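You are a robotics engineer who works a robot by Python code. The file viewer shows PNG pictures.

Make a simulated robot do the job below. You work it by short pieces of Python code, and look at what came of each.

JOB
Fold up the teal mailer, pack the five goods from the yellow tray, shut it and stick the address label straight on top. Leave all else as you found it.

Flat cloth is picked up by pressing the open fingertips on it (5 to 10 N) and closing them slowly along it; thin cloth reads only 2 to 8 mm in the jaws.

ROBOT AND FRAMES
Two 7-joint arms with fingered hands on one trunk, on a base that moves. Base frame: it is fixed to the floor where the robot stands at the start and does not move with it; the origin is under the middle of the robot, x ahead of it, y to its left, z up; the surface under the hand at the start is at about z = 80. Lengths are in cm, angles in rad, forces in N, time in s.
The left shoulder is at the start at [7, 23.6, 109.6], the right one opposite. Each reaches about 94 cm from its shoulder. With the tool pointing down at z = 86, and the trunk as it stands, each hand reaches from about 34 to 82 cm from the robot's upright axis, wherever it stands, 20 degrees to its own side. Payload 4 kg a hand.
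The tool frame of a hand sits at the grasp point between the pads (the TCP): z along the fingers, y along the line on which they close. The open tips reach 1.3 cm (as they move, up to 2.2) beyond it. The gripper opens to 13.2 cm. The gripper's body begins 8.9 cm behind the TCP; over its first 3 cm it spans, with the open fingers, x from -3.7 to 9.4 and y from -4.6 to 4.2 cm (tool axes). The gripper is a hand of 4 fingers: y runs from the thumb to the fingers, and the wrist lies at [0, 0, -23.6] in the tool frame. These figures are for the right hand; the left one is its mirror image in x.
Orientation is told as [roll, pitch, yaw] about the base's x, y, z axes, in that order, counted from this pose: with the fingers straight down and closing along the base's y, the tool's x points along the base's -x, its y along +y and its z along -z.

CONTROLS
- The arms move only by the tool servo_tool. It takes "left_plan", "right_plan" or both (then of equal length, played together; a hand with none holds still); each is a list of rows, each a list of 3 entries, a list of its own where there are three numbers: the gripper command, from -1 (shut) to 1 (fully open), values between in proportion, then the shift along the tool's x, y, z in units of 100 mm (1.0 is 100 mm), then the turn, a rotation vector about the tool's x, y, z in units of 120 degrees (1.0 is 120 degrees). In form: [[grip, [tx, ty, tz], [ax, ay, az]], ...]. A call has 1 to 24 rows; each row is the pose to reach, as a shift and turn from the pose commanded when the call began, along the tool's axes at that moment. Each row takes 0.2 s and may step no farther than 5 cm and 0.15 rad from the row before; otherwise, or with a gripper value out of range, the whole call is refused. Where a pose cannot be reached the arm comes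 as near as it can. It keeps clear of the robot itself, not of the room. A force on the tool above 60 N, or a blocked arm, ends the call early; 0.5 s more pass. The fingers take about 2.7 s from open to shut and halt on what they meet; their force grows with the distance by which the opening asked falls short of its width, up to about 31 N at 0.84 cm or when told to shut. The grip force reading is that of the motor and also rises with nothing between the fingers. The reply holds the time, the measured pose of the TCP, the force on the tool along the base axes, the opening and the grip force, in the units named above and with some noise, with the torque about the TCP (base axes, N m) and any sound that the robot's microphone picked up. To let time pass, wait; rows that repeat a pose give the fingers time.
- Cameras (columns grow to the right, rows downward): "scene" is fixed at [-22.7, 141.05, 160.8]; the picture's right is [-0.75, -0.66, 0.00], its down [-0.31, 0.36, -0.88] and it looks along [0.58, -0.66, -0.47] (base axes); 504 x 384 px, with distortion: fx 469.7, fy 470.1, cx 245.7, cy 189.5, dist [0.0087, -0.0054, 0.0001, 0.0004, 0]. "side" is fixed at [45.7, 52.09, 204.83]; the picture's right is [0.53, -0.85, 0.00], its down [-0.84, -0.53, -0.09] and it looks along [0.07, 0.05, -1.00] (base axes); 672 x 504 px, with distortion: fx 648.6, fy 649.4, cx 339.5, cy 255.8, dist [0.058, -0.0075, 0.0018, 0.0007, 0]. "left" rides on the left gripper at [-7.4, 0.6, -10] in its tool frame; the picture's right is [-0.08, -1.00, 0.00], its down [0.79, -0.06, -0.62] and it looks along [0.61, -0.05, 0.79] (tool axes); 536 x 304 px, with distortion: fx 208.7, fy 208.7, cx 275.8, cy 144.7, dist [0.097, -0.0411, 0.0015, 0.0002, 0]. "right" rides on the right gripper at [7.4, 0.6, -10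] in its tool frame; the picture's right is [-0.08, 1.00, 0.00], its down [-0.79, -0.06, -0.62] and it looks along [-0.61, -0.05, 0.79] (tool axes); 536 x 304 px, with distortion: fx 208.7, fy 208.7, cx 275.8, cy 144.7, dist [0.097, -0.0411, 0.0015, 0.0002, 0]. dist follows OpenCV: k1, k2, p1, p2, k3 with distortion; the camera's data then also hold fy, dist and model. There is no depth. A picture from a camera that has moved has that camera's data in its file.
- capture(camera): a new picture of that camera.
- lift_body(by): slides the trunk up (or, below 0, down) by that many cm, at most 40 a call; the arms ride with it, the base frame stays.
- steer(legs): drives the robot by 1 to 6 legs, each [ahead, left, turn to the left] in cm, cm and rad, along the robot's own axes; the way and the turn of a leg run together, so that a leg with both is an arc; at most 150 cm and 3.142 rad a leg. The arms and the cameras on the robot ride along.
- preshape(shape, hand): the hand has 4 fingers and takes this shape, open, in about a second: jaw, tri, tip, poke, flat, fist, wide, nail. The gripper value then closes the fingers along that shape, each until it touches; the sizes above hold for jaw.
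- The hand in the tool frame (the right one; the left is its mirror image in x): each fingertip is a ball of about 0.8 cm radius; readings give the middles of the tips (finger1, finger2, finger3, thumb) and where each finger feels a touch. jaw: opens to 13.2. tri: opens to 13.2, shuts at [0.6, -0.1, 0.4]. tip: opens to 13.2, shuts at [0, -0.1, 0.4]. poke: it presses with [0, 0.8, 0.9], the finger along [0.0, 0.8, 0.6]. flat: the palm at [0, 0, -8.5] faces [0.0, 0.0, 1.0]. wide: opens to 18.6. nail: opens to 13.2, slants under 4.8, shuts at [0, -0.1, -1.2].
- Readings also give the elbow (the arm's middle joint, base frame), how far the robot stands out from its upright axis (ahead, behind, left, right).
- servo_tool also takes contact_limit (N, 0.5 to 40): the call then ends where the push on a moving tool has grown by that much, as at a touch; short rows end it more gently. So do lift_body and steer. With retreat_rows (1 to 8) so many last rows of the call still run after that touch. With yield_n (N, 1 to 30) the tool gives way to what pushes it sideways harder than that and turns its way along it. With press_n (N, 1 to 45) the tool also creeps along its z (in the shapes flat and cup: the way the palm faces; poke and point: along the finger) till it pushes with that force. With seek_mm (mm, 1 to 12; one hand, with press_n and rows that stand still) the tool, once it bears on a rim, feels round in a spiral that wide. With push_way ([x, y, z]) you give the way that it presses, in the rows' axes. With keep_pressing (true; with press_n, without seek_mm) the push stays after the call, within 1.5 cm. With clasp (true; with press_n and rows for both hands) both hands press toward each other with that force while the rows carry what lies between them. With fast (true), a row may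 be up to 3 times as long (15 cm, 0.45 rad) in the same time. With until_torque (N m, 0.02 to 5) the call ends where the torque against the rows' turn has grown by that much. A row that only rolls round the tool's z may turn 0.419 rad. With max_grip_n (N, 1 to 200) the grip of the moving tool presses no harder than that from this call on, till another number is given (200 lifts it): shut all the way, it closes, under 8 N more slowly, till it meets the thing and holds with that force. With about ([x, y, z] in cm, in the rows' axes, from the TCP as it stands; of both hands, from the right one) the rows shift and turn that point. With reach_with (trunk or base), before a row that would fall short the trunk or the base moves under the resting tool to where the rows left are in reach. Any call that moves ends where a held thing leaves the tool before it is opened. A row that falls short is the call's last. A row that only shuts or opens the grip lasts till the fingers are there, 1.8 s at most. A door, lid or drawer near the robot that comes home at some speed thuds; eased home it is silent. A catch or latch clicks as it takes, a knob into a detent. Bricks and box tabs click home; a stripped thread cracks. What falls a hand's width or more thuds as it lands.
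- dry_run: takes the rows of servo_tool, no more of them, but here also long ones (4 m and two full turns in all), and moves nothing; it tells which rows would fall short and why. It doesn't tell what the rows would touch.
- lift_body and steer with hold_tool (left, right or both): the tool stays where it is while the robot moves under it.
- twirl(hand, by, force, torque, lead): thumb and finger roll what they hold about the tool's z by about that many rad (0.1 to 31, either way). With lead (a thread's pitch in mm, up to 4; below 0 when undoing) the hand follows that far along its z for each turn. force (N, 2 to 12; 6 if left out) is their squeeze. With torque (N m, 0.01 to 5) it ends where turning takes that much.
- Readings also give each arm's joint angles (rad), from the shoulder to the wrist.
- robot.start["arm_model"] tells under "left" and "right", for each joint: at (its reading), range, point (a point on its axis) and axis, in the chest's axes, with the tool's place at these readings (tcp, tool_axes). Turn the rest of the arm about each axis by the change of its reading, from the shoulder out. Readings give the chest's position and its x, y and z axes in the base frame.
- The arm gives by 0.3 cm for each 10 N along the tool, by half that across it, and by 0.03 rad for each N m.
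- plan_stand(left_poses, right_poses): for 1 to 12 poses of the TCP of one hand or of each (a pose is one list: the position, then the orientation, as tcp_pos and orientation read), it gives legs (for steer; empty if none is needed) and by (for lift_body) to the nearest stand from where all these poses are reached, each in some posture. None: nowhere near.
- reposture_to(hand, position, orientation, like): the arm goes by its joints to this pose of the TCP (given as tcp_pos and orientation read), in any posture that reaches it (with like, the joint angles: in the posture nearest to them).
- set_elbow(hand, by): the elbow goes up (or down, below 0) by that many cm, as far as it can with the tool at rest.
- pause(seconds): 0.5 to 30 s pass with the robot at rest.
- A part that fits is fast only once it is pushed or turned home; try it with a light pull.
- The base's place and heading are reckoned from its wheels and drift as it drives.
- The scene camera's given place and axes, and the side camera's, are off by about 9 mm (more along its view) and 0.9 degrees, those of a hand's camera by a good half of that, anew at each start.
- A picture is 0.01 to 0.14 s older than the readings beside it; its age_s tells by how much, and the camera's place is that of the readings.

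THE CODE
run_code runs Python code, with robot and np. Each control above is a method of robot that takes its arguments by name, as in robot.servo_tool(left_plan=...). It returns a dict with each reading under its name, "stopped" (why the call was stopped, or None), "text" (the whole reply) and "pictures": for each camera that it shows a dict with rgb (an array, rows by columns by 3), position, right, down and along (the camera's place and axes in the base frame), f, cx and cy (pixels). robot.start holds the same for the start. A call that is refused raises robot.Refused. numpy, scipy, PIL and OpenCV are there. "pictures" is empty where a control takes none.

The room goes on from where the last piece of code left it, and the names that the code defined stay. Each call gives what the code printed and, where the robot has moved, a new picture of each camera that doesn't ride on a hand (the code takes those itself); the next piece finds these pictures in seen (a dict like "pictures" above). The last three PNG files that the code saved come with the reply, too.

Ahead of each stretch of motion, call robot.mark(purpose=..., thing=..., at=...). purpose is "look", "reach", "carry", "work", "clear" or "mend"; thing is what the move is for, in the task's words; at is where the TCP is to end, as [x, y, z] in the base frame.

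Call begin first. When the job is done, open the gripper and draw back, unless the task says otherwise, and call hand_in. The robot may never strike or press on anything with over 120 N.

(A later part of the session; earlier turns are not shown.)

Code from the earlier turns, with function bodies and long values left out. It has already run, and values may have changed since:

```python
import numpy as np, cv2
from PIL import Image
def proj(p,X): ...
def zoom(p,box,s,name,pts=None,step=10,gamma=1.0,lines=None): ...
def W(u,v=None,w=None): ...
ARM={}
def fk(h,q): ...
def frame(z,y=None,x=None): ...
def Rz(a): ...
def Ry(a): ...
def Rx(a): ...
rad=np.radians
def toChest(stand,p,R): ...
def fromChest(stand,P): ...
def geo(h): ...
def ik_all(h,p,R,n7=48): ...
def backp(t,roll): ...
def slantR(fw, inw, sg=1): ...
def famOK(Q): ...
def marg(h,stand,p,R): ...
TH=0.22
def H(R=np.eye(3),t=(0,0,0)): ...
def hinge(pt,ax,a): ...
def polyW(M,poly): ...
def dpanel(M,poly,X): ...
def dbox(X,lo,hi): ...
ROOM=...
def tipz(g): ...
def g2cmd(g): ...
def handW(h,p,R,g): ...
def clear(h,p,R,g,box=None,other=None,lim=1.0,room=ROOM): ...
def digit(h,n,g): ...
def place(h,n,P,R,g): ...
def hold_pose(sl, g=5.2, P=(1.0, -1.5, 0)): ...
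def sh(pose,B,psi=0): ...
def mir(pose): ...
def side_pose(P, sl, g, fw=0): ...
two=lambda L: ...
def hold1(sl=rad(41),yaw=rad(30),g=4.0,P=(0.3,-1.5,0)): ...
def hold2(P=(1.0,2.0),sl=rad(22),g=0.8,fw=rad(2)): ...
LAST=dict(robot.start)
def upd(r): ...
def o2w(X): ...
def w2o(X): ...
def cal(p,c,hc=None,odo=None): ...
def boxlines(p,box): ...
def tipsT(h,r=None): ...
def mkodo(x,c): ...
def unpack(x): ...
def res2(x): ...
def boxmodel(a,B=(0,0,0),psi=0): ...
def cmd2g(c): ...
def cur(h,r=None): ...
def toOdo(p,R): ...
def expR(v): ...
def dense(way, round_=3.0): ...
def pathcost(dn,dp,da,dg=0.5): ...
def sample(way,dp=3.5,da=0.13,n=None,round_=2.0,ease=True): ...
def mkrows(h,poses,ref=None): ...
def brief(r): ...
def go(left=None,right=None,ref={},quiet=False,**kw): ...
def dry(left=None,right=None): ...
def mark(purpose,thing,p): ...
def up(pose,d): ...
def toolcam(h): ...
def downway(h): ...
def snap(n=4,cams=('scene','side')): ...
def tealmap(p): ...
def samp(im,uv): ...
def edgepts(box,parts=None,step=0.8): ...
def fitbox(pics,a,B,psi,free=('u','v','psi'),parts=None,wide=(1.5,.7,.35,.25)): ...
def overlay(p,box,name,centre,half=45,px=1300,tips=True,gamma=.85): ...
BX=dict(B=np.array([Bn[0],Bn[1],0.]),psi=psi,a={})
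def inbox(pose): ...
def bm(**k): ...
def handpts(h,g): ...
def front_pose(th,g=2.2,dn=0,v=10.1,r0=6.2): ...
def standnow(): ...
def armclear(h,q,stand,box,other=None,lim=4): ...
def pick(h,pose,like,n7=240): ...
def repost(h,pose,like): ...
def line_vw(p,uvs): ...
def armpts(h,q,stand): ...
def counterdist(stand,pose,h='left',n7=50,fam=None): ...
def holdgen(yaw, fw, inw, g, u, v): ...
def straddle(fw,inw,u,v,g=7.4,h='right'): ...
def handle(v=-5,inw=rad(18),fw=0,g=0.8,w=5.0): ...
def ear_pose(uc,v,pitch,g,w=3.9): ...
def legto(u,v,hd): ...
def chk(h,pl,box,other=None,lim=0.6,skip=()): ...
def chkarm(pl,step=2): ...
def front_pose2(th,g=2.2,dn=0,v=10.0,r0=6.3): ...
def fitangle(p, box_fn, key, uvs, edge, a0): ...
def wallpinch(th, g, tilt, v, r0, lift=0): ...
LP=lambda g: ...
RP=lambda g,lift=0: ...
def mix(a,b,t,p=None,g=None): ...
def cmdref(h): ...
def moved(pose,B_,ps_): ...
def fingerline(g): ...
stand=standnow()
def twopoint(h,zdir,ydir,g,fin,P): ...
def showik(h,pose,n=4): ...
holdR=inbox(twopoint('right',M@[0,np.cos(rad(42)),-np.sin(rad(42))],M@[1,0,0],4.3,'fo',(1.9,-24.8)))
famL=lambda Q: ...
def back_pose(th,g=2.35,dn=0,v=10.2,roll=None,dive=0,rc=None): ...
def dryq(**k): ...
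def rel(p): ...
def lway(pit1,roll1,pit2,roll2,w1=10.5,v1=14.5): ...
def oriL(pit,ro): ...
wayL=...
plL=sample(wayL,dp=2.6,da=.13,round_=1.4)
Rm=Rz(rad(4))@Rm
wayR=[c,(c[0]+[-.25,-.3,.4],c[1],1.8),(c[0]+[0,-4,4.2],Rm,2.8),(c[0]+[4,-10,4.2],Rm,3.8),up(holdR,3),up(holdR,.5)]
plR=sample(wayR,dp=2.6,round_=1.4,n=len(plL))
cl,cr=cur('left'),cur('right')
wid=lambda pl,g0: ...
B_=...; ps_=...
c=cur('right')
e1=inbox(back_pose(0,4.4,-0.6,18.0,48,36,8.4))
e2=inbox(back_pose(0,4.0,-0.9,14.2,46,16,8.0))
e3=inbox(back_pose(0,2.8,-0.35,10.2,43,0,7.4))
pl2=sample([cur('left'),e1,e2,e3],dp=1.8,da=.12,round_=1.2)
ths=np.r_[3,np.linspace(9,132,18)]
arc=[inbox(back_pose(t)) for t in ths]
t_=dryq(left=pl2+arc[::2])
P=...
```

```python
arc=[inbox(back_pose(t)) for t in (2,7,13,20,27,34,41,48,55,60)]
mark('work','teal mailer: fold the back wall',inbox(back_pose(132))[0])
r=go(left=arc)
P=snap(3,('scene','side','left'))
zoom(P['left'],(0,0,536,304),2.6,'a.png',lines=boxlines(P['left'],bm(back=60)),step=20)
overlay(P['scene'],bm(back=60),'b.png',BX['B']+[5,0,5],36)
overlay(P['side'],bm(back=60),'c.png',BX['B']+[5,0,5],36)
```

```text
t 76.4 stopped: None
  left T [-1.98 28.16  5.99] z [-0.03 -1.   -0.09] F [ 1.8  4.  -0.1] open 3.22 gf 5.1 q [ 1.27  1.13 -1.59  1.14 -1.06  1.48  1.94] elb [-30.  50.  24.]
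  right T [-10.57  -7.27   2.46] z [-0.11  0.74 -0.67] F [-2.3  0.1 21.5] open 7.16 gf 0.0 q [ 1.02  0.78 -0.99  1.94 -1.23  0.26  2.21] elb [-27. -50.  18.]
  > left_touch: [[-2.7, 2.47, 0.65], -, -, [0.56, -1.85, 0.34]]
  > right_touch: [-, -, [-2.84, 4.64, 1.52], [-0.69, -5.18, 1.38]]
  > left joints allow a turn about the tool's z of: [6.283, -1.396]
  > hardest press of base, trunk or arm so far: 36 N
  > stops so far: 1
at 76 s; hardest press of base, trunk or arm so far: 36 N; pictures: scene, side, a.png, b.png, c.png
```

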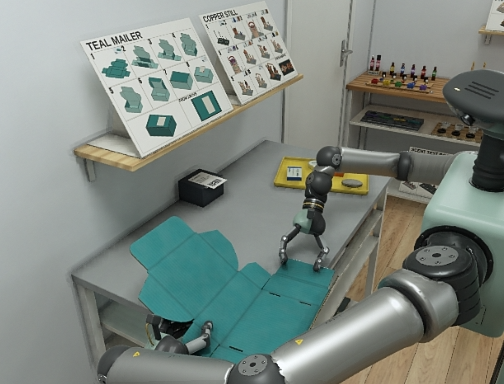

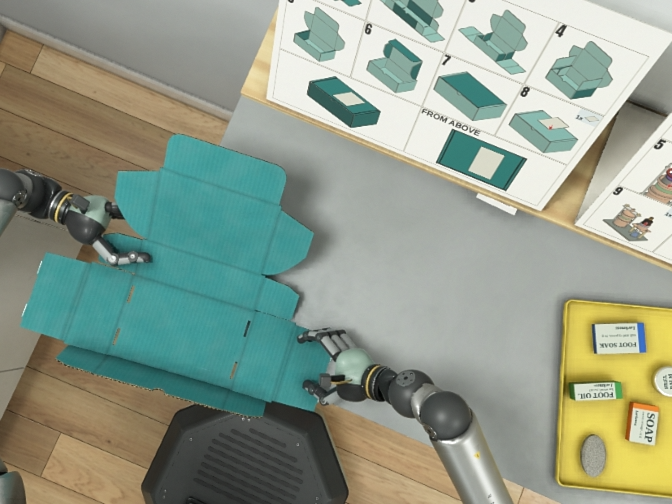

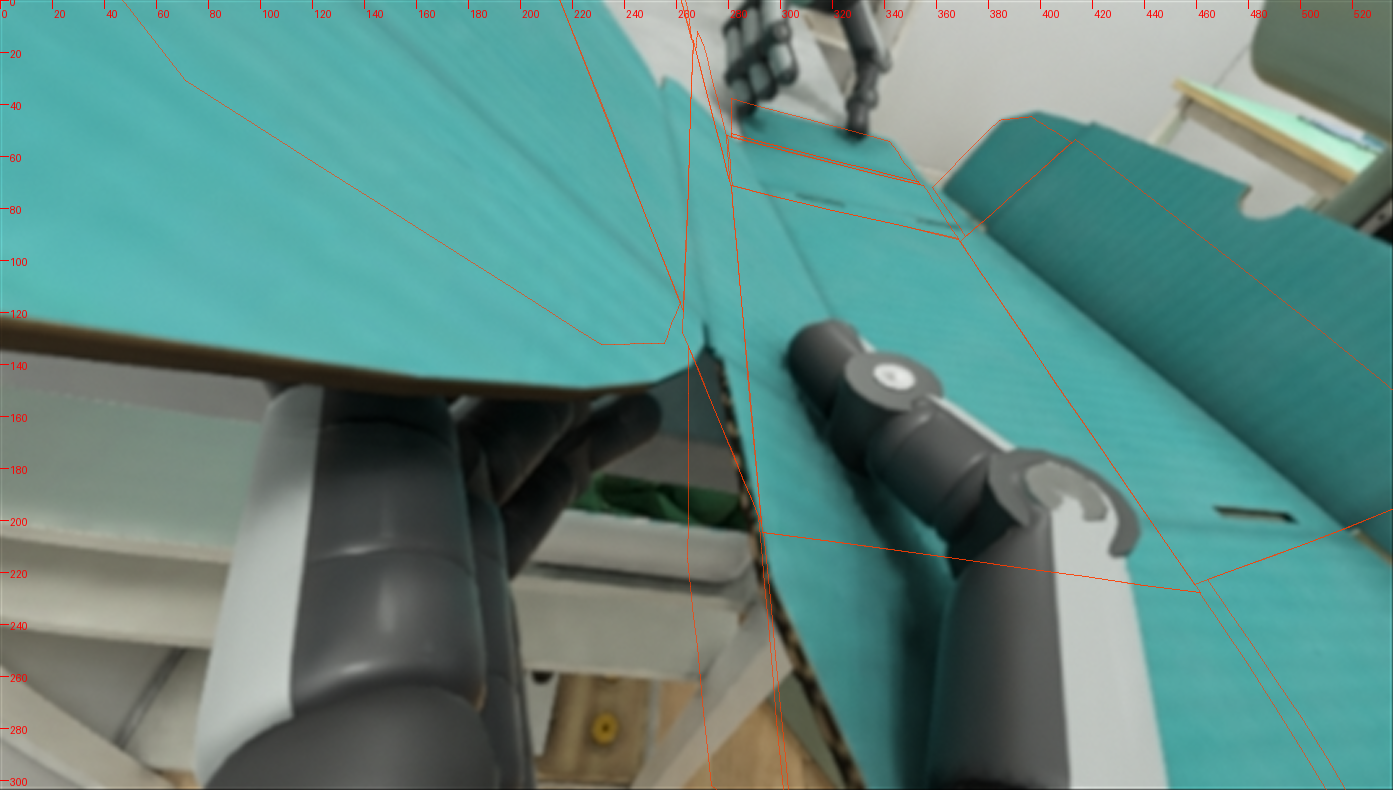

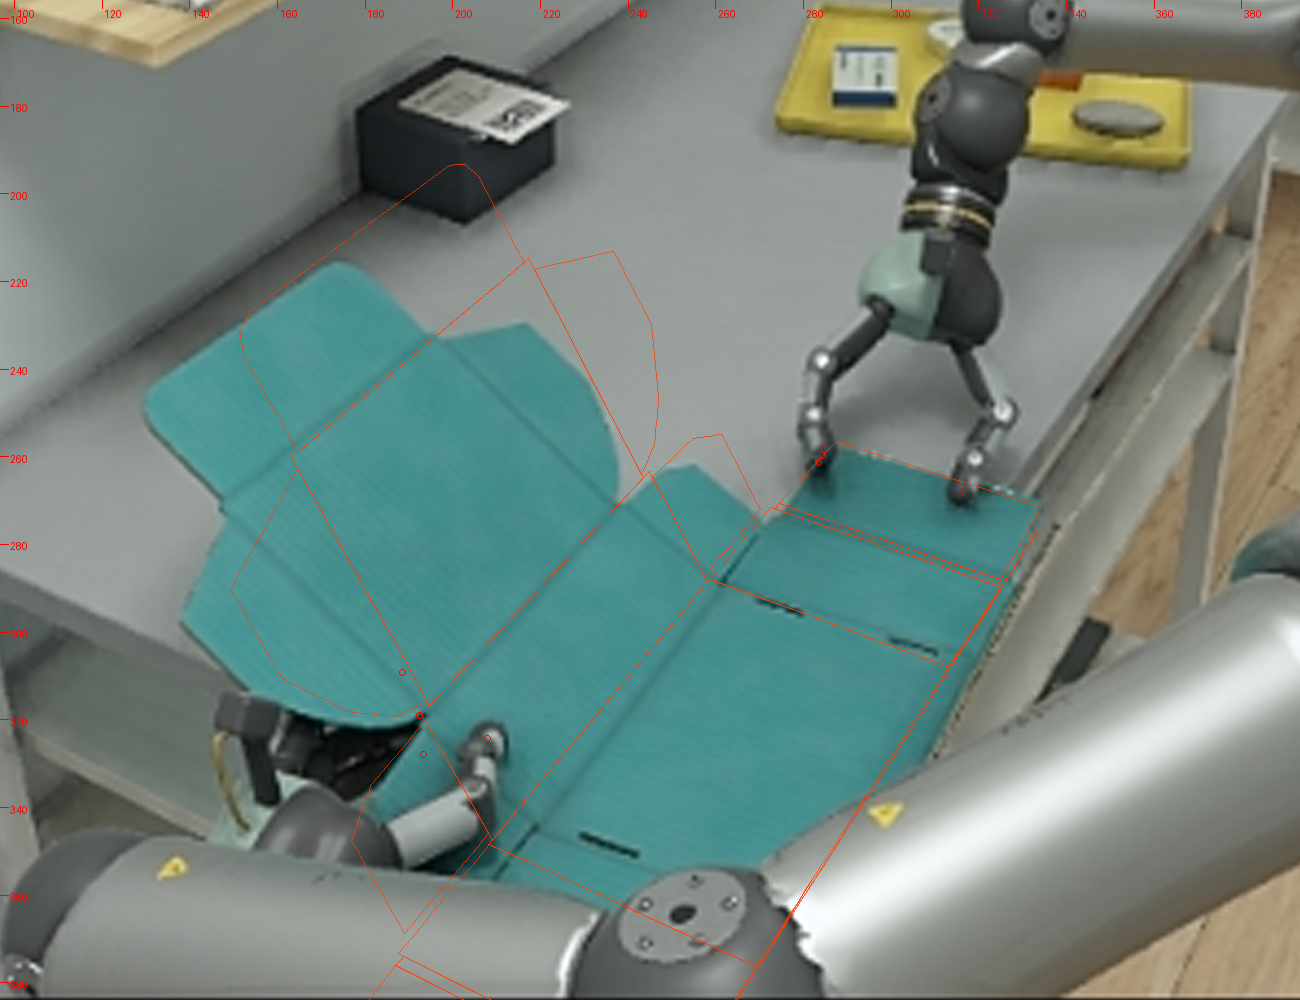

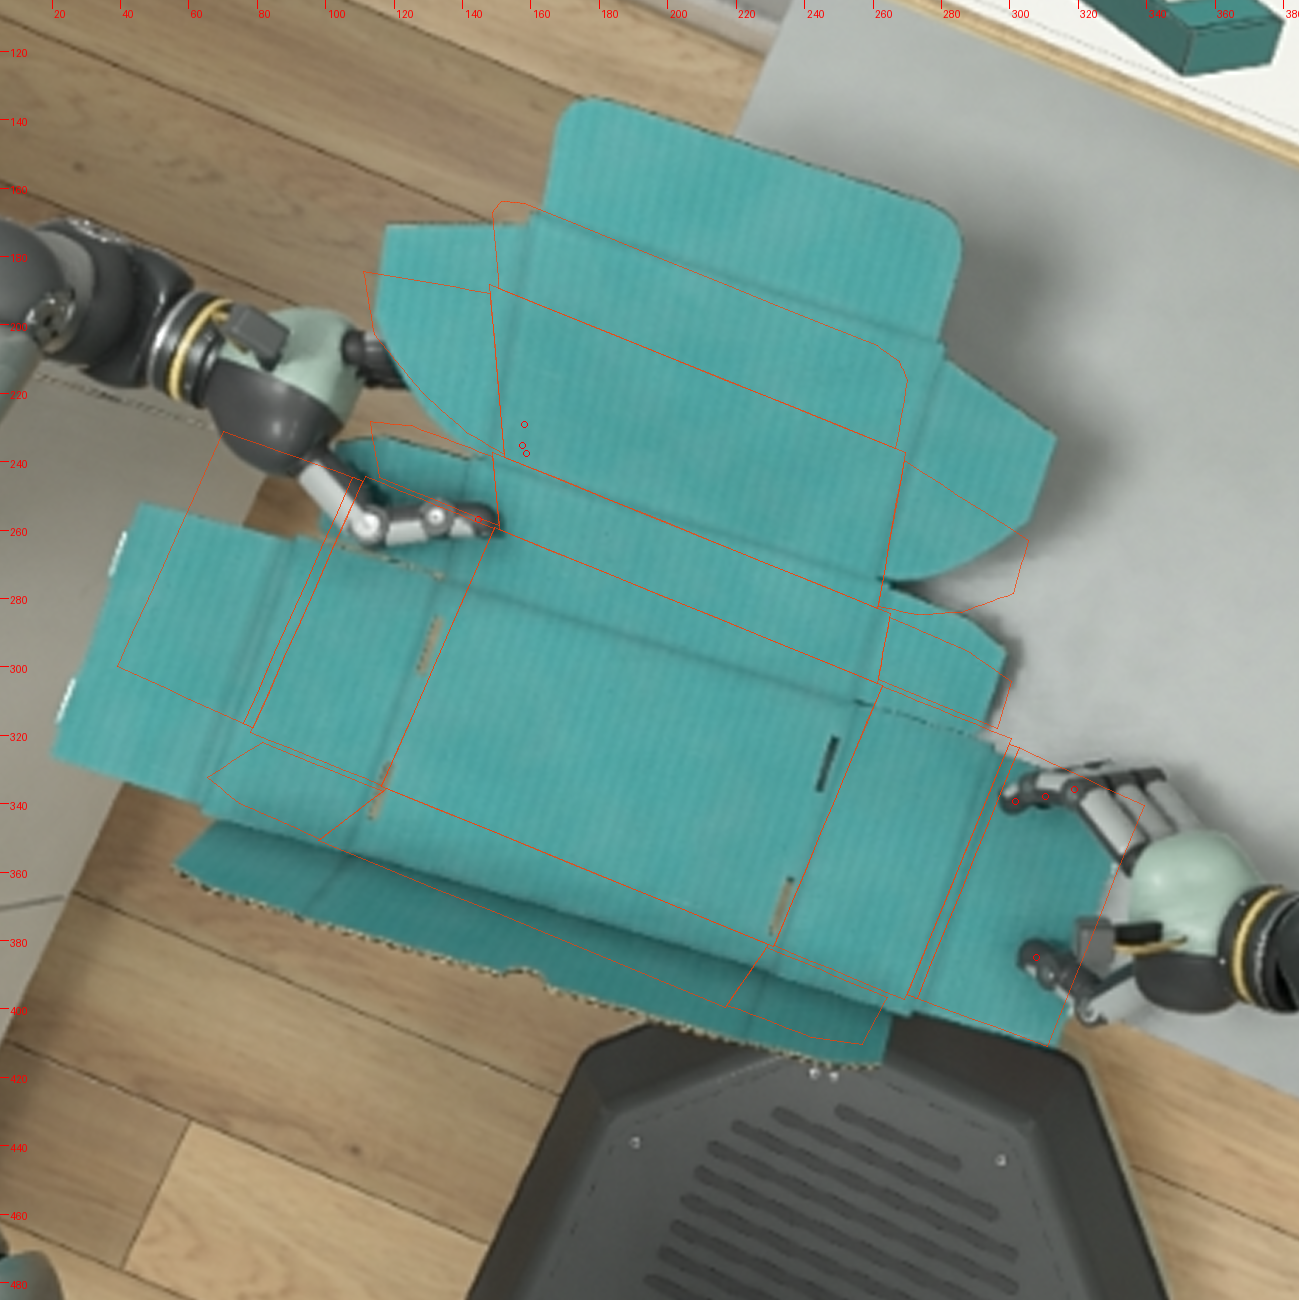

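```python
import inspect
S=snap(6,('scene','side','left','right'))
overlay(S['side'],bm(back=40),'a.png',rel([3,0,0]),half=45)
overlay(S['scene'],bm(back=40),'b.png',rel([3,0,0]),half=45)
im1=zoom(S['left'],(0,0,536,304),2.4,None,step=40); im2=zoom(S['right'],(0,0,536,304),2.4,None,step=40)
im=Image.new('RGB',(im1.width,im1.height*2)); im.paste(im1,(0,0)); im.paste(im2,(0,im1.height)); im.save('c.png')
print(LAST['text'])
```

```text
clock: 76.4
left_tcp_pos: [37.96, 87.46, 85.99]
left_orientation: [-1.082, -1.37, -0.339]
left_force: [1.1, 4.3, -0.1]
left_torque: [-0.03, 0.24, 0.14]
left_grip_width: 3.22
left_gripper_force: 5.1
left_shape: jaw
left_fingertips: [[-2.31, 2.89, 0.54], [0.01, 2.2, 0.48], [2.31, 2.28, 0.39], [0.02, -2.39, 0.26]]
left_touch: [[-2.7, 2.47, 0.65], -, -, [0.56, -1.85, 0.34]]
left_joint angles: [1.274, 1.133, -1.588, 1.141, -1.061, 1.478, 1.943]
left_elbow: [6.78, 103.98, 104.42]
right_tcp_pos: [35.69, 51.07, 82.46]
right_orientation: [0.255, 0.811, -0.896]
right_force: [-2.3, -0.3, 21.5]
right_still pressing with: 20
right_torque: [-0.26, 0.73, 0.09]
right_grip_width: 7.16
right_gripper_force: 0.0
right_shape: jaw
right_fingertips: [[2.3, 4.27, 0.51], [0.0, 4.29, 0.5], [-2.28, 4.43, 0.59], [-0.09, -4.64, 0.42]]
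right_touch: [-, -, [-2.84, 4.64, 1.52], [-0.69, -5.18, 1.38]]
right_joint angles: [1.019, 0.782, -0.991, 1.936, -1.225, 0.257, 2.21]
right_elbow: [27.04, 5.88, 97.59]
left joints allow a turn about the tool's z of: [6.283, -1.396]
trunk travel left (down, up): [-57.6, 36.4]
robot x, y, heading: [-9.45, 47.56, 0.133]
stands out: [59.2, 28.8, 61.1, 54.2]
chest position: [-9.19, 47.88, 109.71]
chest axes: [[0.9911, 0.1327, -0.0019], [-0.1327, 0.9911, -0.0015], [0.0017, 0.0017, 1.0]]
hardest press of base, trunk or arm so far: 36 N
stops so far: 1
at 76 s; hardest press of base, trunk or arm so far: 36 N; pictures: a.png, b.png, c.png
```

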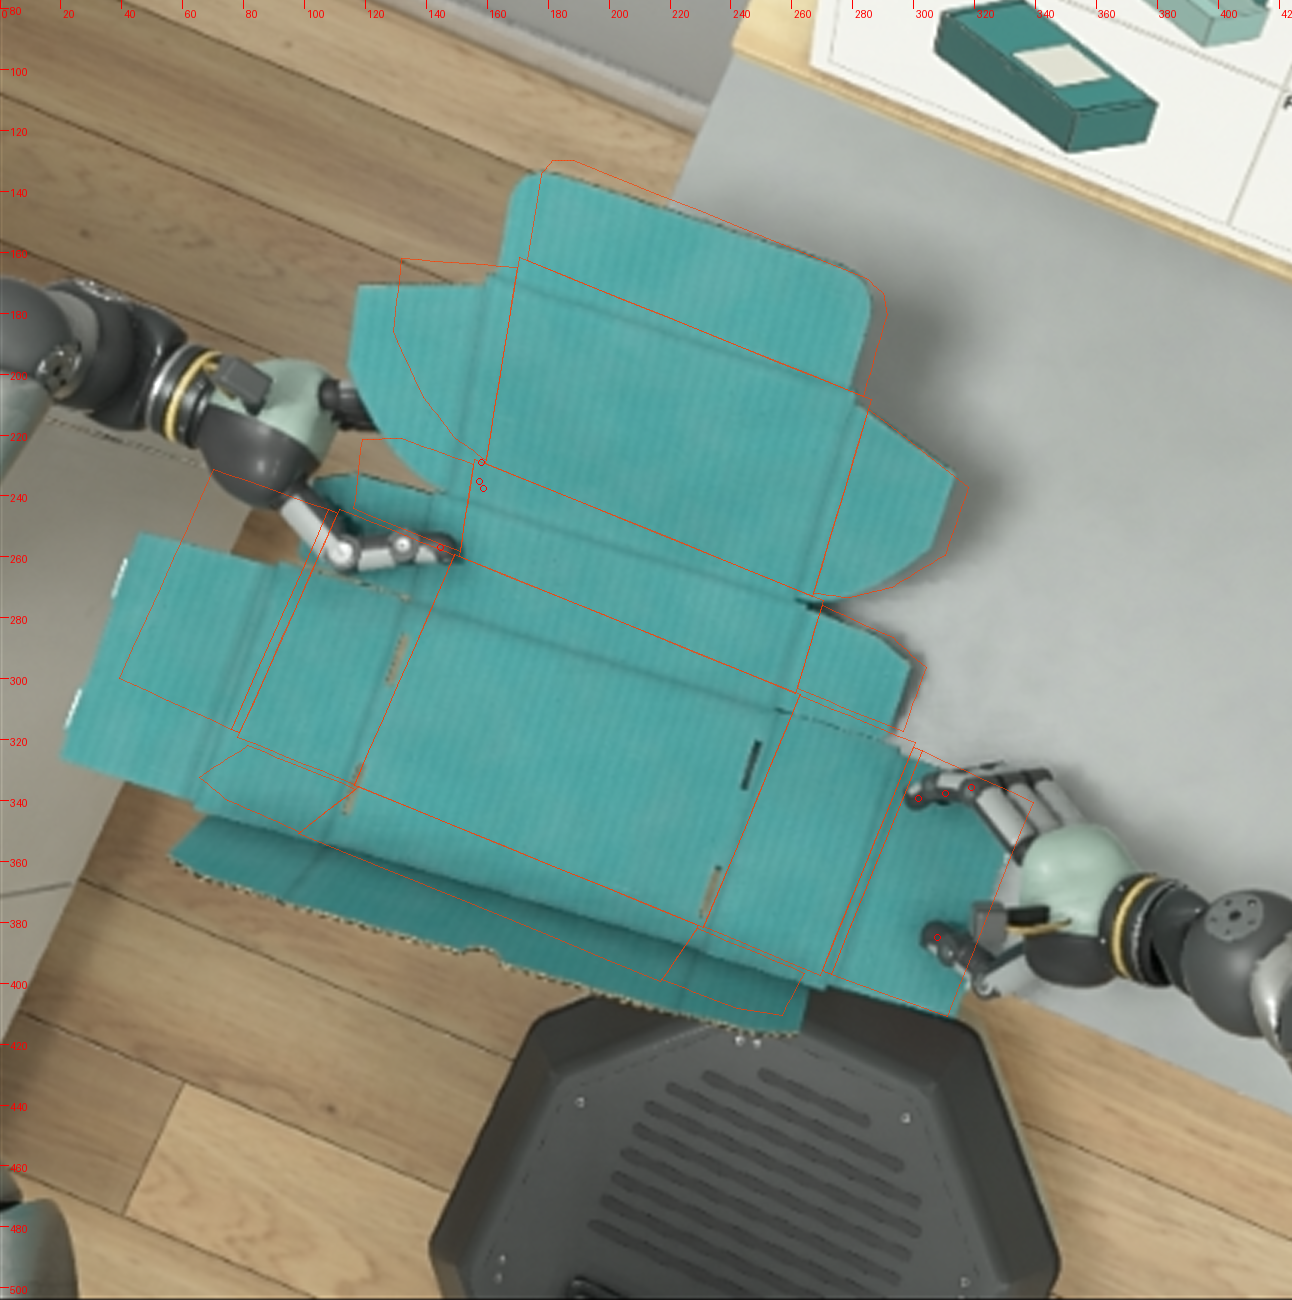

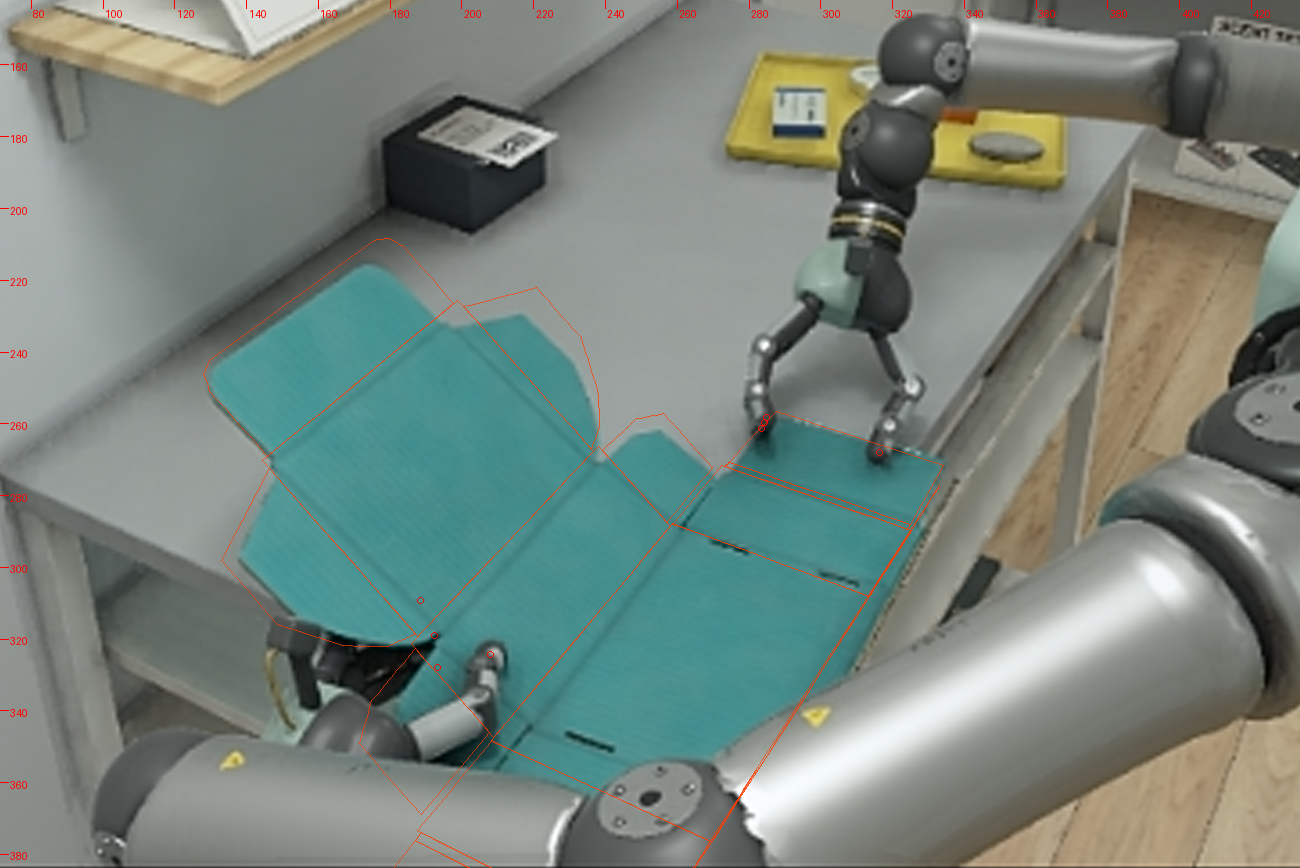

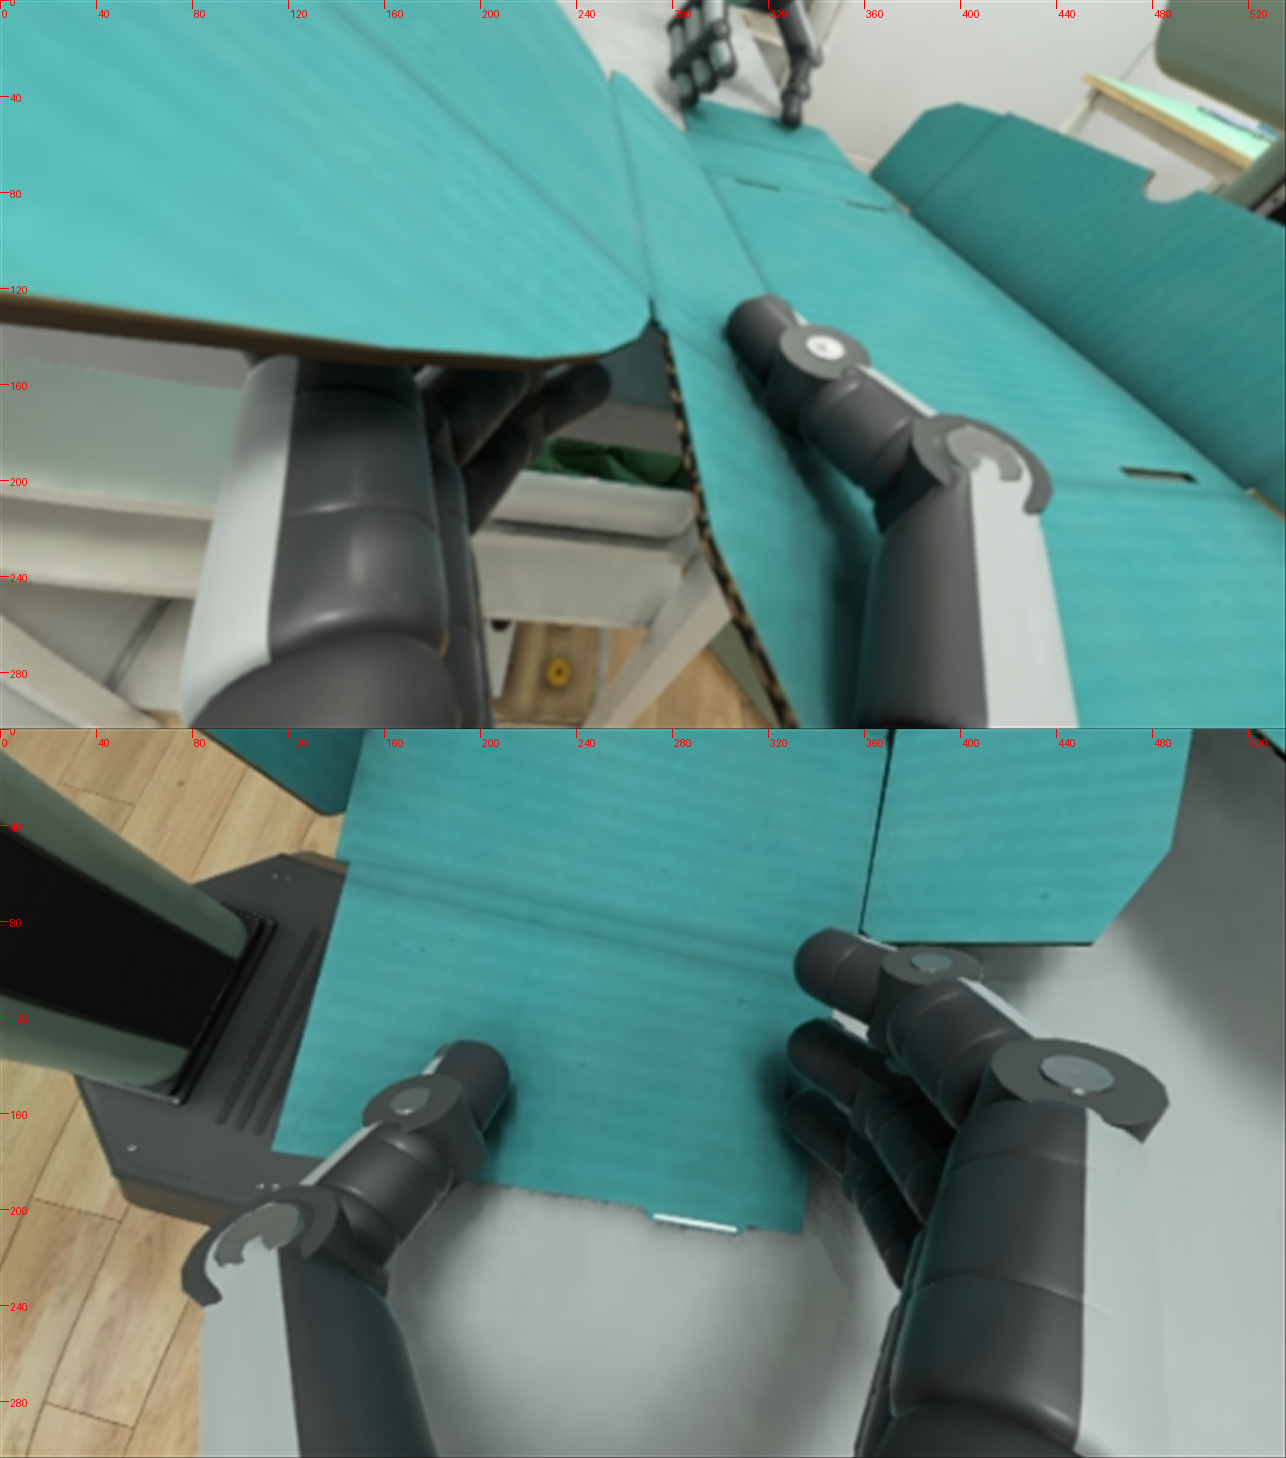

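```python
print(ROOM, TH, ARM['left']['lo'],ARM['left']['hi'])
zoom(S['side'],(10,210,200,380),7,'a.png',step=10)
zoom(S['side'],(190,260,350,420),8,'b.png',step=10)
```

```text
{'table': ((-16.35, -86, -3), (43.5, 25.7, 0)), 'shelf': ((23.4, -100, 31.3), (44, 16.8, 70)), 'printer': ((31.7, -33.7, 0), (43, -21.8, 7.1)), 'counter': ((-150, 64.0, -80), (-5.0, 130, 10.8)), 'stove': ((-60, 85, 0), (-10, 130, 30))} 0.22 [-1.152 -0.401 -2.566  0.035 -1.466 -2.007 -3.002] [2.967 2.566 2.566 2.513 1.466 2.007 3.002]
at 76 s; hardest press of base, trunk or arm so far: 36 N; pictures: a.png, b.png
```

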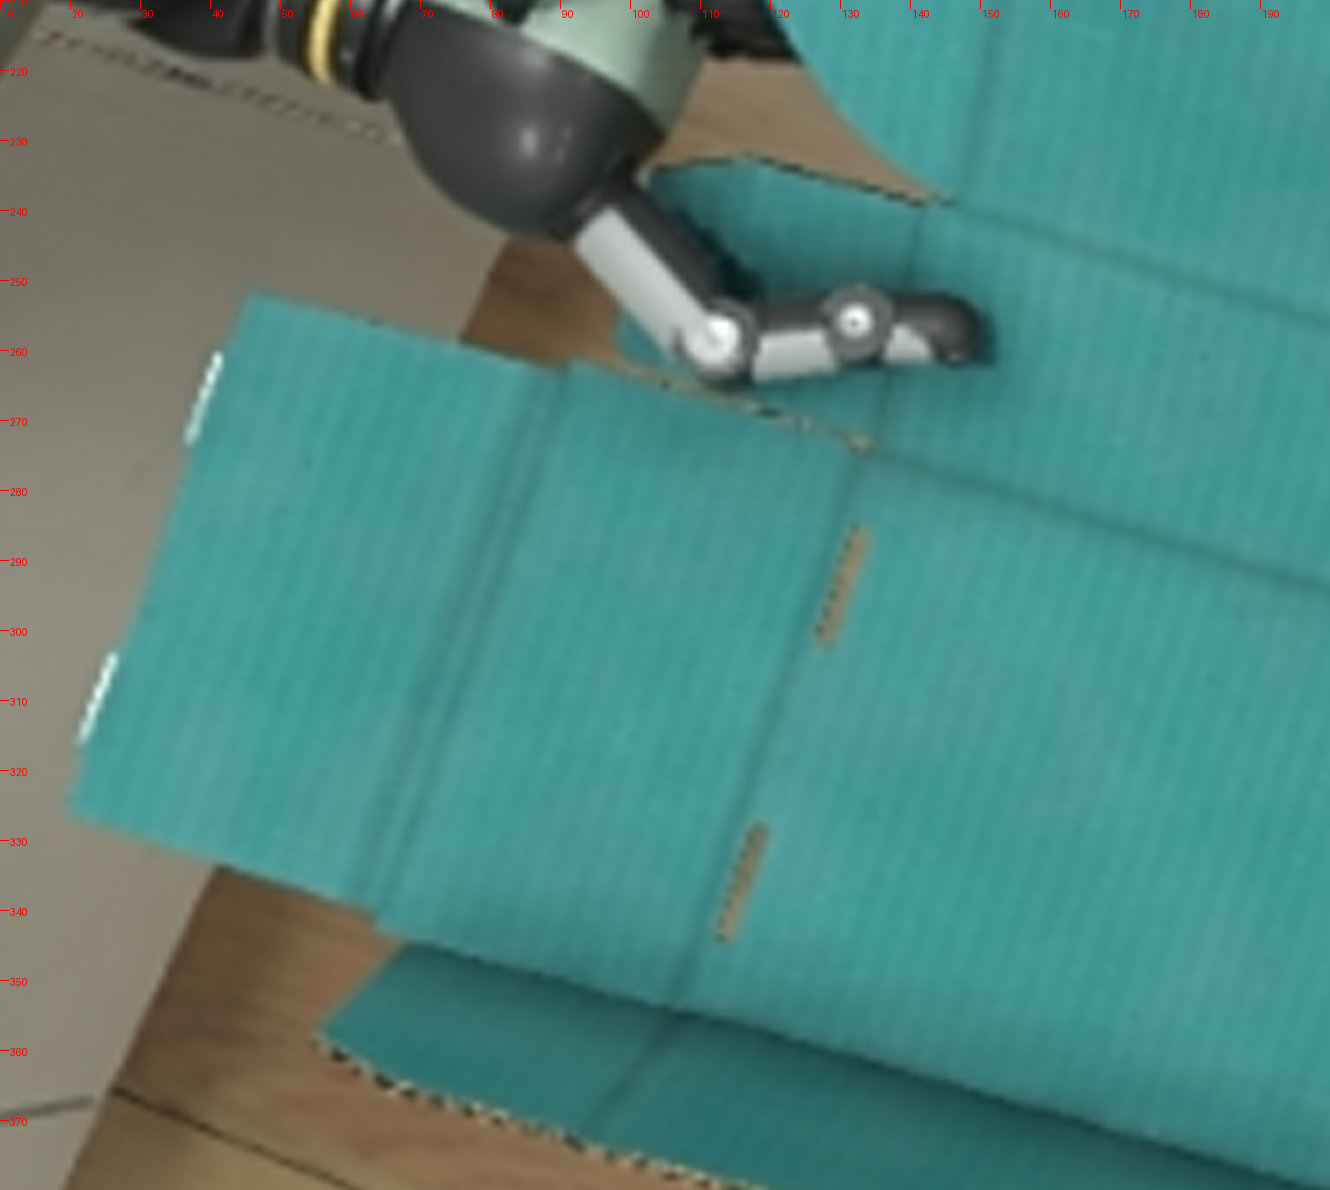

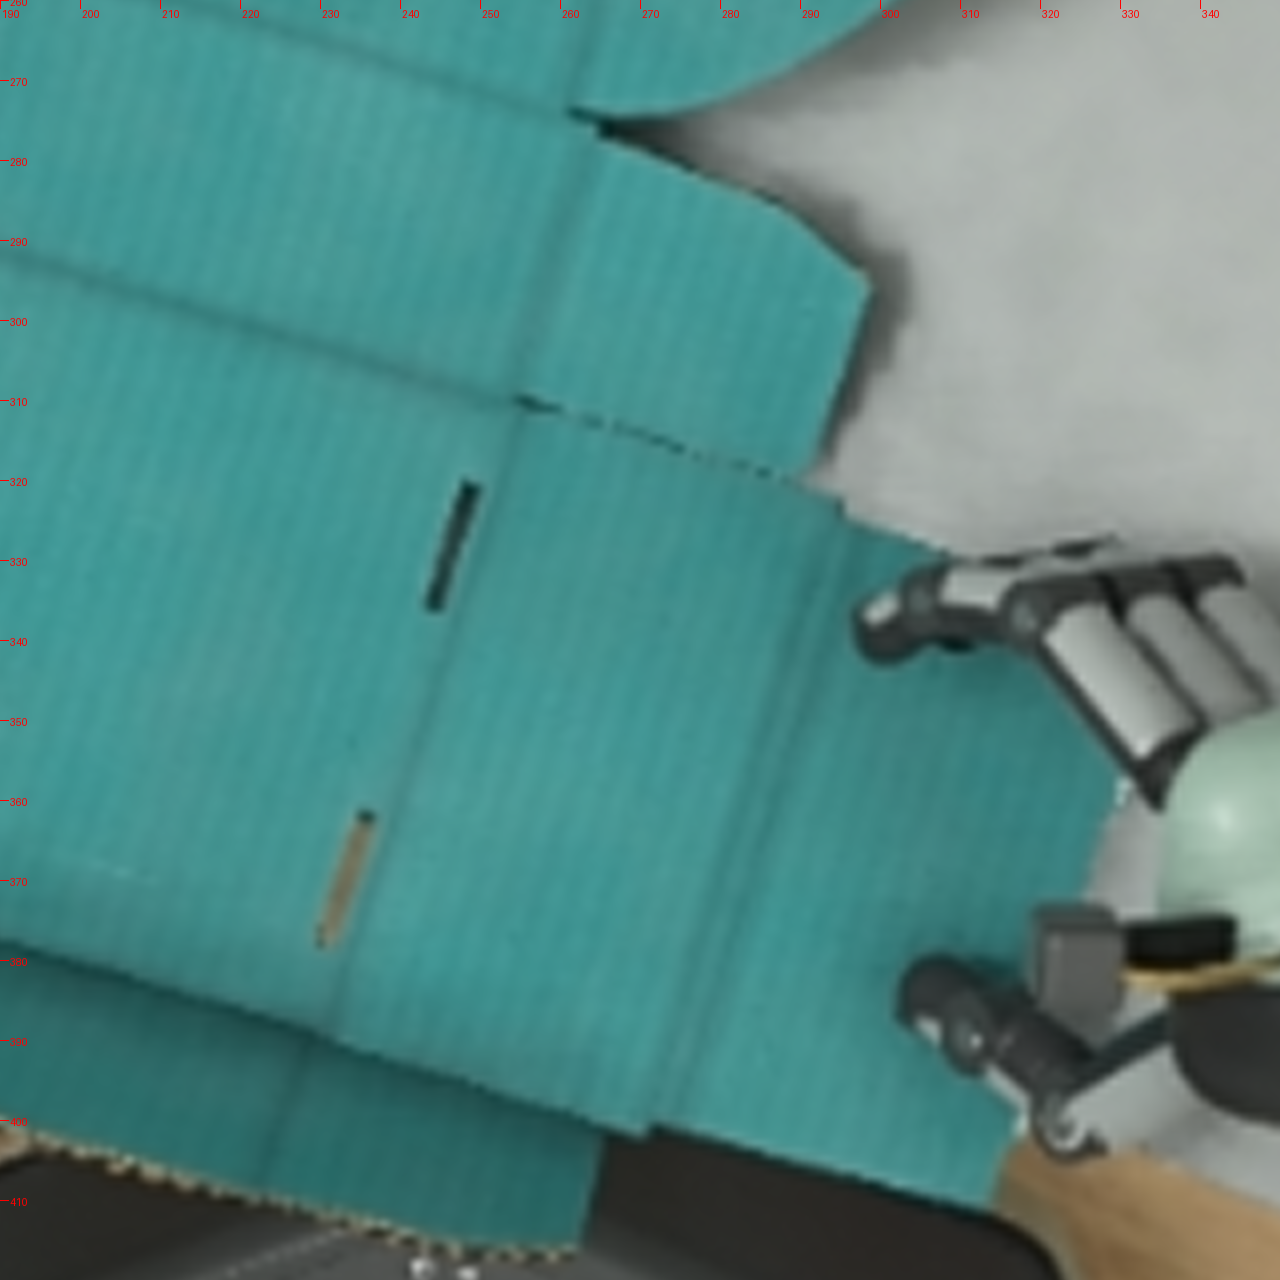

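```python
from scipy.optimize import least_squares
def box6(a,B,psi):
    b=boxmodel(a); M=H(Rz(psi)@Ry(rad(a.get('pitch',0)))@Rx(rad(a.get('rollx',0))),B)
    return {k:(M@v[0],v[1]) for k,v in b.items()}
def feat(box,n,x,y,z=None):
    M=box[n][0]; return M[:3,:3]@np.array([x,y,TH if z is None else z])+M[:3,3]
def fitpts(obs,a,B,psi,free,verbose=True):
    a=dict(a); x0=[{'u':B[0],'v':B[1],'w':B[2],'psi':np.degrees(psi)}.get(k,a.get(k,0)) for k in free]
    def un(x):
        d=dict(zip(free,x)); aa=dict(a); aa.update({k:v for k,v in d.items() if k not in('u','v','w','psi')})
        return aa,np.array([d.get('u',B[0]),d.get('v',B[1]),d.get('w',B[2])]),rad(d['psi']) if 'psi' in d else psi
    def res(x):
        b=box6(*un(x)); return np.concatenate([proj(p,W(feat(b,*f)))[0]-np.array(uv) for p,f,uv in obs]+[0.01*(x-np.array(x0))])
    s=least_squares(res,x0,loss='soft_l1'); 
    if verbose: print({k:round(float(v),2) for k,v in zip(free,s.x)}); print(res(s.x)[:2*len(obs)].reshape(-1,2).round(1).tolist())
    return un(s.x)
def px(x,y,x0,y0,s): return (x0+x/s,y0+y/s)
sd,sc,lc=S['side'],S['scene'],S['left']
obs=[(sd,('floor',4.06,11.2),px(843,586,10,210,7)),(sd,('floor',-4.06,11.2),px(742,883,10,210,7)),
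(sd,('floor',4.06,-11.2),px(452,547,190,260,8)),(sd,('floor',-4.06,-11.2),px(347,879,190,260,8)),
(sd,('innerL',7.07,27.88),px(251,291,10,210,7)),(sd,('innerL',-7.07,27.88),px(69,811,10,210,7)),
(sd,('sideL',-7.7,19.62),px(372,928,10,210,7)),(sd,('sideL',7.7,19.62),px(570,358,10,210,7)),
(sd,('sideR',-7.7,-19.62),px(646,1138,190,260,8)),(sd,('sideR',7.7,-19.62),px(845,500,190,260,8)),
(sd,('lid',15.55,10.75),px(958,203,10,210,7)),(sd,('lid',15.55,-10.75),px(568,110,190,260,8)),
(lc,('floor',-4.06,11.2),(1159/2.4,475/2.4)),(lc,('floor',4.06,-11.2),(758/2.4,185/2.4)),(lc,('floor',-4.06,-11.2),(866/2.4,206/2.4)),(lc,('lid',15.55,10.75),(652/2.4,297/2.4)),
]
c=proj(sc,W(rel([3,0,0])))[0]; s_=sc['f']/np.linalg.norm(W(rel([3,0,0]))-sc['position'])*45; k=1300/(2*s_)
q=lambda x,y:(c[0]-s_+x/k,c[1]-s_+y/k)
obs+=[(sc,('floor',4.06,11.2),q(590,742)),(sc,('floor',4.06,-11.2),q(731,547)),(sc,('floor',-4.06,-11.2),q(839,579)),(sc,('lid',30.37,10.75),q(273,465)),(sc,('lid',15.55,10.75),q(441,633))]
a_,B_,ps_=fitpts(obs,{'front':70,'back':35},BX['B'],rad(5),['u','v','w','psi','pitch','rollx','back','lid','sideL','sideR'])
b=box6(a_,B_,ps_)
print('back hinge ends',feat(b,'floor',7.75,11.5).round(2),feat(b,'floor',7.75,-11.5).round(2))
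Mi=np.linalg.inv(b['back'][0]); print((tipsT('left')@Mi[:3,:3].T+Mi[:3,3]).round(2))
```

```text
{'u': -14.77, 'v': 17.06, 'w': 1.99, 'psi': 5.09, 'pitch': -1.33, 'rollx': 6.3, 'back': 26.94, 'lid': 6.3, 'sideL': -0.16, 'sideR': 1.78}
[[-0.1, 0.1], [0.1, -0.2], [0.1, 0.3], [-0.1, 0.3], [-0.2, -0.3], [-0.2, -0.2], [0.9, -0.6], [0.3, 0.4], [-0.6, -0.4], [-0.8, 0.7], [0.3, 0.2], [-0.0, 0.7], [0.2, -0.3], [-0.8, -0.9], [-1.0, 0.3], [0.3, 0.5], [-0.0, -0.4], [-0.5, -0.5], [-0.3, 0.2], [-0.3, -0.2], [0.2, -0.1]]
back hinge ends [-8.1  29.11  3.65] [-6.01  6.34  1.12]
[[17.89  9.36 -0.33]
 [15.94  9.52 -1.75]
 [14.6   9.61 -3.63]
 [12.35 10.31  1.01]]
at 76 s; hardest press of base, trunk or arm so far: 36 N; pictures: none, as the robot has not moved
```

```python
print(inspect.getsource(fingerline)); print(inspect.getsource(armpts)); print(fingerline(0.8).round(2),fingerline(7.4).round(2))
BX['B']=np.array([-14.75,17.15,0]); BX['psi']=rad(5.1); BX['a']={'front':70,'back':27,'lid':6}
stand=standnow(); print(stand)
for ydir in ([0,1,0],[-.25,1,0],[0,-1,0]):
  for fw in (12,17,22,38):
    if (ydir[1]>0)==(fw>30): continue
    ps=inbox(twopoint('right',[np.sin(rad(fw)),0,-np.cos(rad(fw))],ydir,6.3,'fc' if ydir[1]>0 else 'fo',(1.0,-4.0)))
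    Q=ik_all('right',*toChest(stand,*ps[:2]),120)
    print(ydir,fw,len(Q),[ (th,clear('right',*ps,{k:v for k,v in bm(back=th,lid=0).items() if k!='floor'},lim=.8,room={})[:2]) for th in (100,105,110)])
    for q in Q[np.linspace(0,len(Q)-1,4).astype(int)] if len(Q) else []: print('    ',q.round(2),fromChest(stand,fk('right',q)[2][3]).round(0),armclear('right',q,stand,bm(back=105,lid=0),lim=3)[:1])
```

```text
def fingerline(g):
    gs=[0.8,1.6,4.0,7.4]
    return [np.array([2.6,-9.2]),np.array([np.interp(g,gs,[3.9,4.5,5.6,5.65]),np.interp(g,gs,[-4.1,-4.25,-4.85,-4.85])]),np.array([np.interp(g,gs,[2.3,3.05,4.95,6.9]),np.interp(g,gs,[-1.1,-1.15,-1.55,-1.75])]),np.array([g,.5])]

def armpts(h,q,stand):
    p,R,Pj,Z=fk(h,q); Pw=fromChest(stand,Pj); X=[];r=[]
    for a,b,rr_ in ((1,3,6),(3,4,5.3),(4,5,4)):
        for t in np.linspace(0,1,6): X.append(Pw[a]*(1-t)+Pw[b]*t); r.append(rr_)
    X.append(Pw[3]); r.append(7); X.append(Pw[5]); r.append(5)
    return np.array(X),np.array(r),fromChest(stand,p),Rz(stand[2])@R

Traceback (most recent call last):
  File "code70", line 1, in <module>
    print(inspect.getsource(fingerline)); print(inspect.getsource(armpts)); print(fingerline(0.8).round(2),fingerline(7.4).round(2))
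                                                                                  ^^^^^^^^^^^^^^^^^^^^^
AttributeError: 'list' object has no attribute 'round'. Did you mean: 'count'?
at 76 s; hardest press of base, trunk or arm so far: 36 N; pictures: none, as the robot has not moved
```

```python
BX['B']=np.array([-14.75,17.15,0]); BX['psi']=rad(5.1); BX['a']={'front':70,'back':27,'lid':6}
stand=standnow(); print(stand)
for ydir in ([0,1,0],[-.25,1,0],[0,-1,0]):
  for fw in (12,17,22,38):
    if (ydir[1]>0)==(fw>30): continue
    ps=inbox(twopoint('right',[np.sin(rad(fw)),0,-np.cos(rad(fw))],ydir,6.3,'fc' if ydir[1]>0 else 'fo',(1.0,-4.0)))
    Q=ik_all('right',*toChest(stand,*ps[:2]),120)
    print(ydir,fw,len(Q),[ (th,clear('right',*ps,{k:v for k,v in bm(back=th,lid=0).items() if k!='floor'},lim=.8,room={})[:2]) for th in (100,105,110)])
    for q in Q[np.linspace(0,len(Q)-1,4).astype(int)] if len(Q) else []: print('    ',q.round(2),fromChest(stand,fk('right',q)[2][3]).round(0),armclear('right',q,stand,bm(back=105,lid=0),lim=3)[:1])
```

```text
(np.float64(-55.31777605283627), np.float64(-2.582390553361827), np.float64(-0.042383115043994134), np.float64(29.709999999999994))
[0, 1, 0] 12 6 [(100, [(0.4, 'pod', 'lid'), (0.7, 'thT', 'sideR')]), (105, [(-1.2, 'wrist', 'tuck'), (-0.9, 'pod', 'lid')]), (110, [(-3.5, 'wrist', 'tuck'), (-1.5, 'wrist', 'lid')])]
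     [ 1.86 -0.28 -1.75  1.56 -1.34  0.07  1.89] [-18. -15.  39.] [(-1.4, 'arm', 'tuck')]
     [ 1.96 -0.3  -1.84  1.58 -1.22  0.16  1.94] [-19. -15.  41.] [(-1.4, 'arm', 'tuck')]
     [ 2.12 -0.34 -1.98  1.63 -1.    0.28  2.04] [-21. -13.  45.] [(-1.4, 'arm', 'tuck')]
     [ 2.25 -0.4  -2.09  1.66 -0.8   0.36  2.14] [-24. -12.  48.] [(-1.3, 'arm', 'tuck')]
[0, 1, 0] 17 5 [(100, [(0.7, 'thT', 'sideR')]), (105, [(0.2, 'pod', 'lid'), (0.7, 'thT', 'sideR')]), (110, [(-1.4, 'wrist', 'tuck'), (-1.2, 'pod', 'lid')])]
     [ 1.82 -0.28 -1.71  1.61 -1.4  -0.06  1.94] [-18. -15.  37.] [(0.7, 'arm', 'tuck')]
     [ 1.93 -0.3  -1.81  1.64 -1.27  0.03  1.99] [-19. -15.  41.] [(0.7, 'arm', 'tuck')]
     [ 2.03 -0.32 -1.89  1.66 -1.15  0.11  2.04] [-20. -14.  43.] [(0.7, 'arm', 'tuck')]
     [ 2.2  -0.38 -2.01  1.7  -0.93  0.22  2.14] [-23. -12.  47.] [(0.7, 'arm', 'tuck')]
[0, 1, 0] 22 4 [(100, [(0.7, 'cam', 'front'), (0.7, 'thT', 'sideR')]), (105, [(0.7, 'cam', 'front'), (0.7, 'thT', 'sideR')]), (110, [(-0.1, 'pod', 'lid'), (0.5, 'fo', 'back')])]
     [ 1.9  -0.31 -1.77  1.68 -1.34 -0.09  2.04] [-19. -14.  40.] [(2.8, 'arm', 'tuck')]
     [ 2.01 -0.33 -1.86  1.71 -1.21 -0.01  2.09] [-20. -14.  43.] [(2.8, 'arm', 'tuck')]
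     [ 2.11 -0.36 -1.93  1.73 -1.09  0.06  2.14] [-22. -13.  45.] [(2.9, 'arm', 'tuck')]
     [ 2.2  -0.4  -1.99  1.75 -0.97  0.11  2.19] [-23. -12.  47.] [(2.8, 'arm', 'tuck')]
[-0.25, 1, 0] 12 8 [(100, [(0.0, 'pod', 'lid')]), (105, [(-1.5, 'wrist', 'tuck'), (-1.3, 'pod', 'lid')]), (110, [(-3.8, 'wrist', 'tuck'), (-1.8, 'wrist', 'lid')])]
     [ 1.72 -0.23 -1.63  1.55 -1.44 -0.05  1.59] [-17. -17.  35.] [(-1.7, 'arm', 'tuck')]
     [ 1.93 -0.26 -1.82  1.61 -1.19  0.14  1.69] [-18. -16.  41.] [(-1.7, 'arm', 'tuck')]
     [ 2.09 -0.3  -1.97  1.65 -0.97  0.25  1.79] [-21. -15.  45.] [(-1.7, 'arm', 'tuck')]
     [ 2.29 -0.39 -2.14  1.69 -0.67  0.36  1.94] [-25. -12.  49.] [(-1.7, 'arm', 'tuck')]
[-0.25, 1, 0] 17 7 [(100, []), (105, [(-0.2, 'pod', 'lid'), (0.5, 'wrist', 'tuck')]), (110, [(-1.9, 'wrist', 'tuck'), (-1.1, 'pod', 'lid')])]
     [ 1.81 -0.22 -1.7   1.66 -1.34 -0.07  1.69] [-17. -17.  37.] [(0.3, 'arm', 'tuck')]
     [ 2.01 -0.26 -1.88  1.7  -1.1   0.08  1.79] [-19. -16.  43.] [(0.3, 'arm', 'tuck')]
     [ 2.18 -0.32 -2.01  1.74 -0.88  0.18  1.89] [-22. -14.  47.] [(0.3, 'arm', 'tuck')]
     [ 2.32 -0.39 -2.12  1.76 -0.67  0.25  1.99] [-25. -12.  50.] [(0.3, 'arm', 'tuck')]
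[-0.25, 1, 0] 22 7 [(100, [(0.7, 'cam', 'front')]), (105, [(0.7, 'cam', 'front'), (0.7, 'pod', 'lid')]), (110, [(-0.6, 'pod', 'lid'), (0.1, 'wrist', 'tuck')])]
     [ 1.77 -0.21 -1.67  1.72 -1.39 -0.2   1.74] [-17. -18.  36.] [(2.3, 'arm', 'tuck')]
     [ 2.   -0.26 -1.86  1.77 -1.12 -0.05  1.84] [-19. -16.  43.] [(2.3, 'arm', 'tuck')]
     [ 2.18 -0.32 -2.    1.8  -0.9   0.06  1.94] [-22. -14.  47.] [(2.3, 'arm', 'tuck')]
     [ 2.34 -0.4  -2.11  1.82 -0.68  0.13  2.04] [-26. -12.  50.] [(2.3, 'arm', 'tuck')]
[0, -1, 0] 38 7 [(100, [(0.7, 'foT', 'sideR'), (0.8, 'pod', 'front')]), (105, [(0.7, 'foT', 'sideR'), (0.8, 'cam', 'lid')]), (110, [(-0.7, 'cam', 'lid'), (0.7, 'foT', 'sideR')])]
     [ 0.79 -0.12 -1.41  1.91  0.28 -2.    2.45] [-25. -20.   6.] [(2.1, 'arm', 'earFR')]
     [ 0.71 -0.14 -1.32  1.92  0.07 -1.99  2.55] [-27. -20.   4.] [(2.0, 'arm', 'earFR')]
     [ 0.63 -0.16 -1.24  1.92 -0.13 -1.99  2.65] [-28. -19.   3.] [(1.9, 'arm', 'earFR')]
     [ 0.56 -0.19 -1.15  1.91 -0.34 -2.    2.75] [-30. -18.   2.] [(1.8, 'arm', 'earFR')]
at 76 s; hardest press of base, trunk or arm so far: 36 N; pictures: none, as the robot has not moved
```

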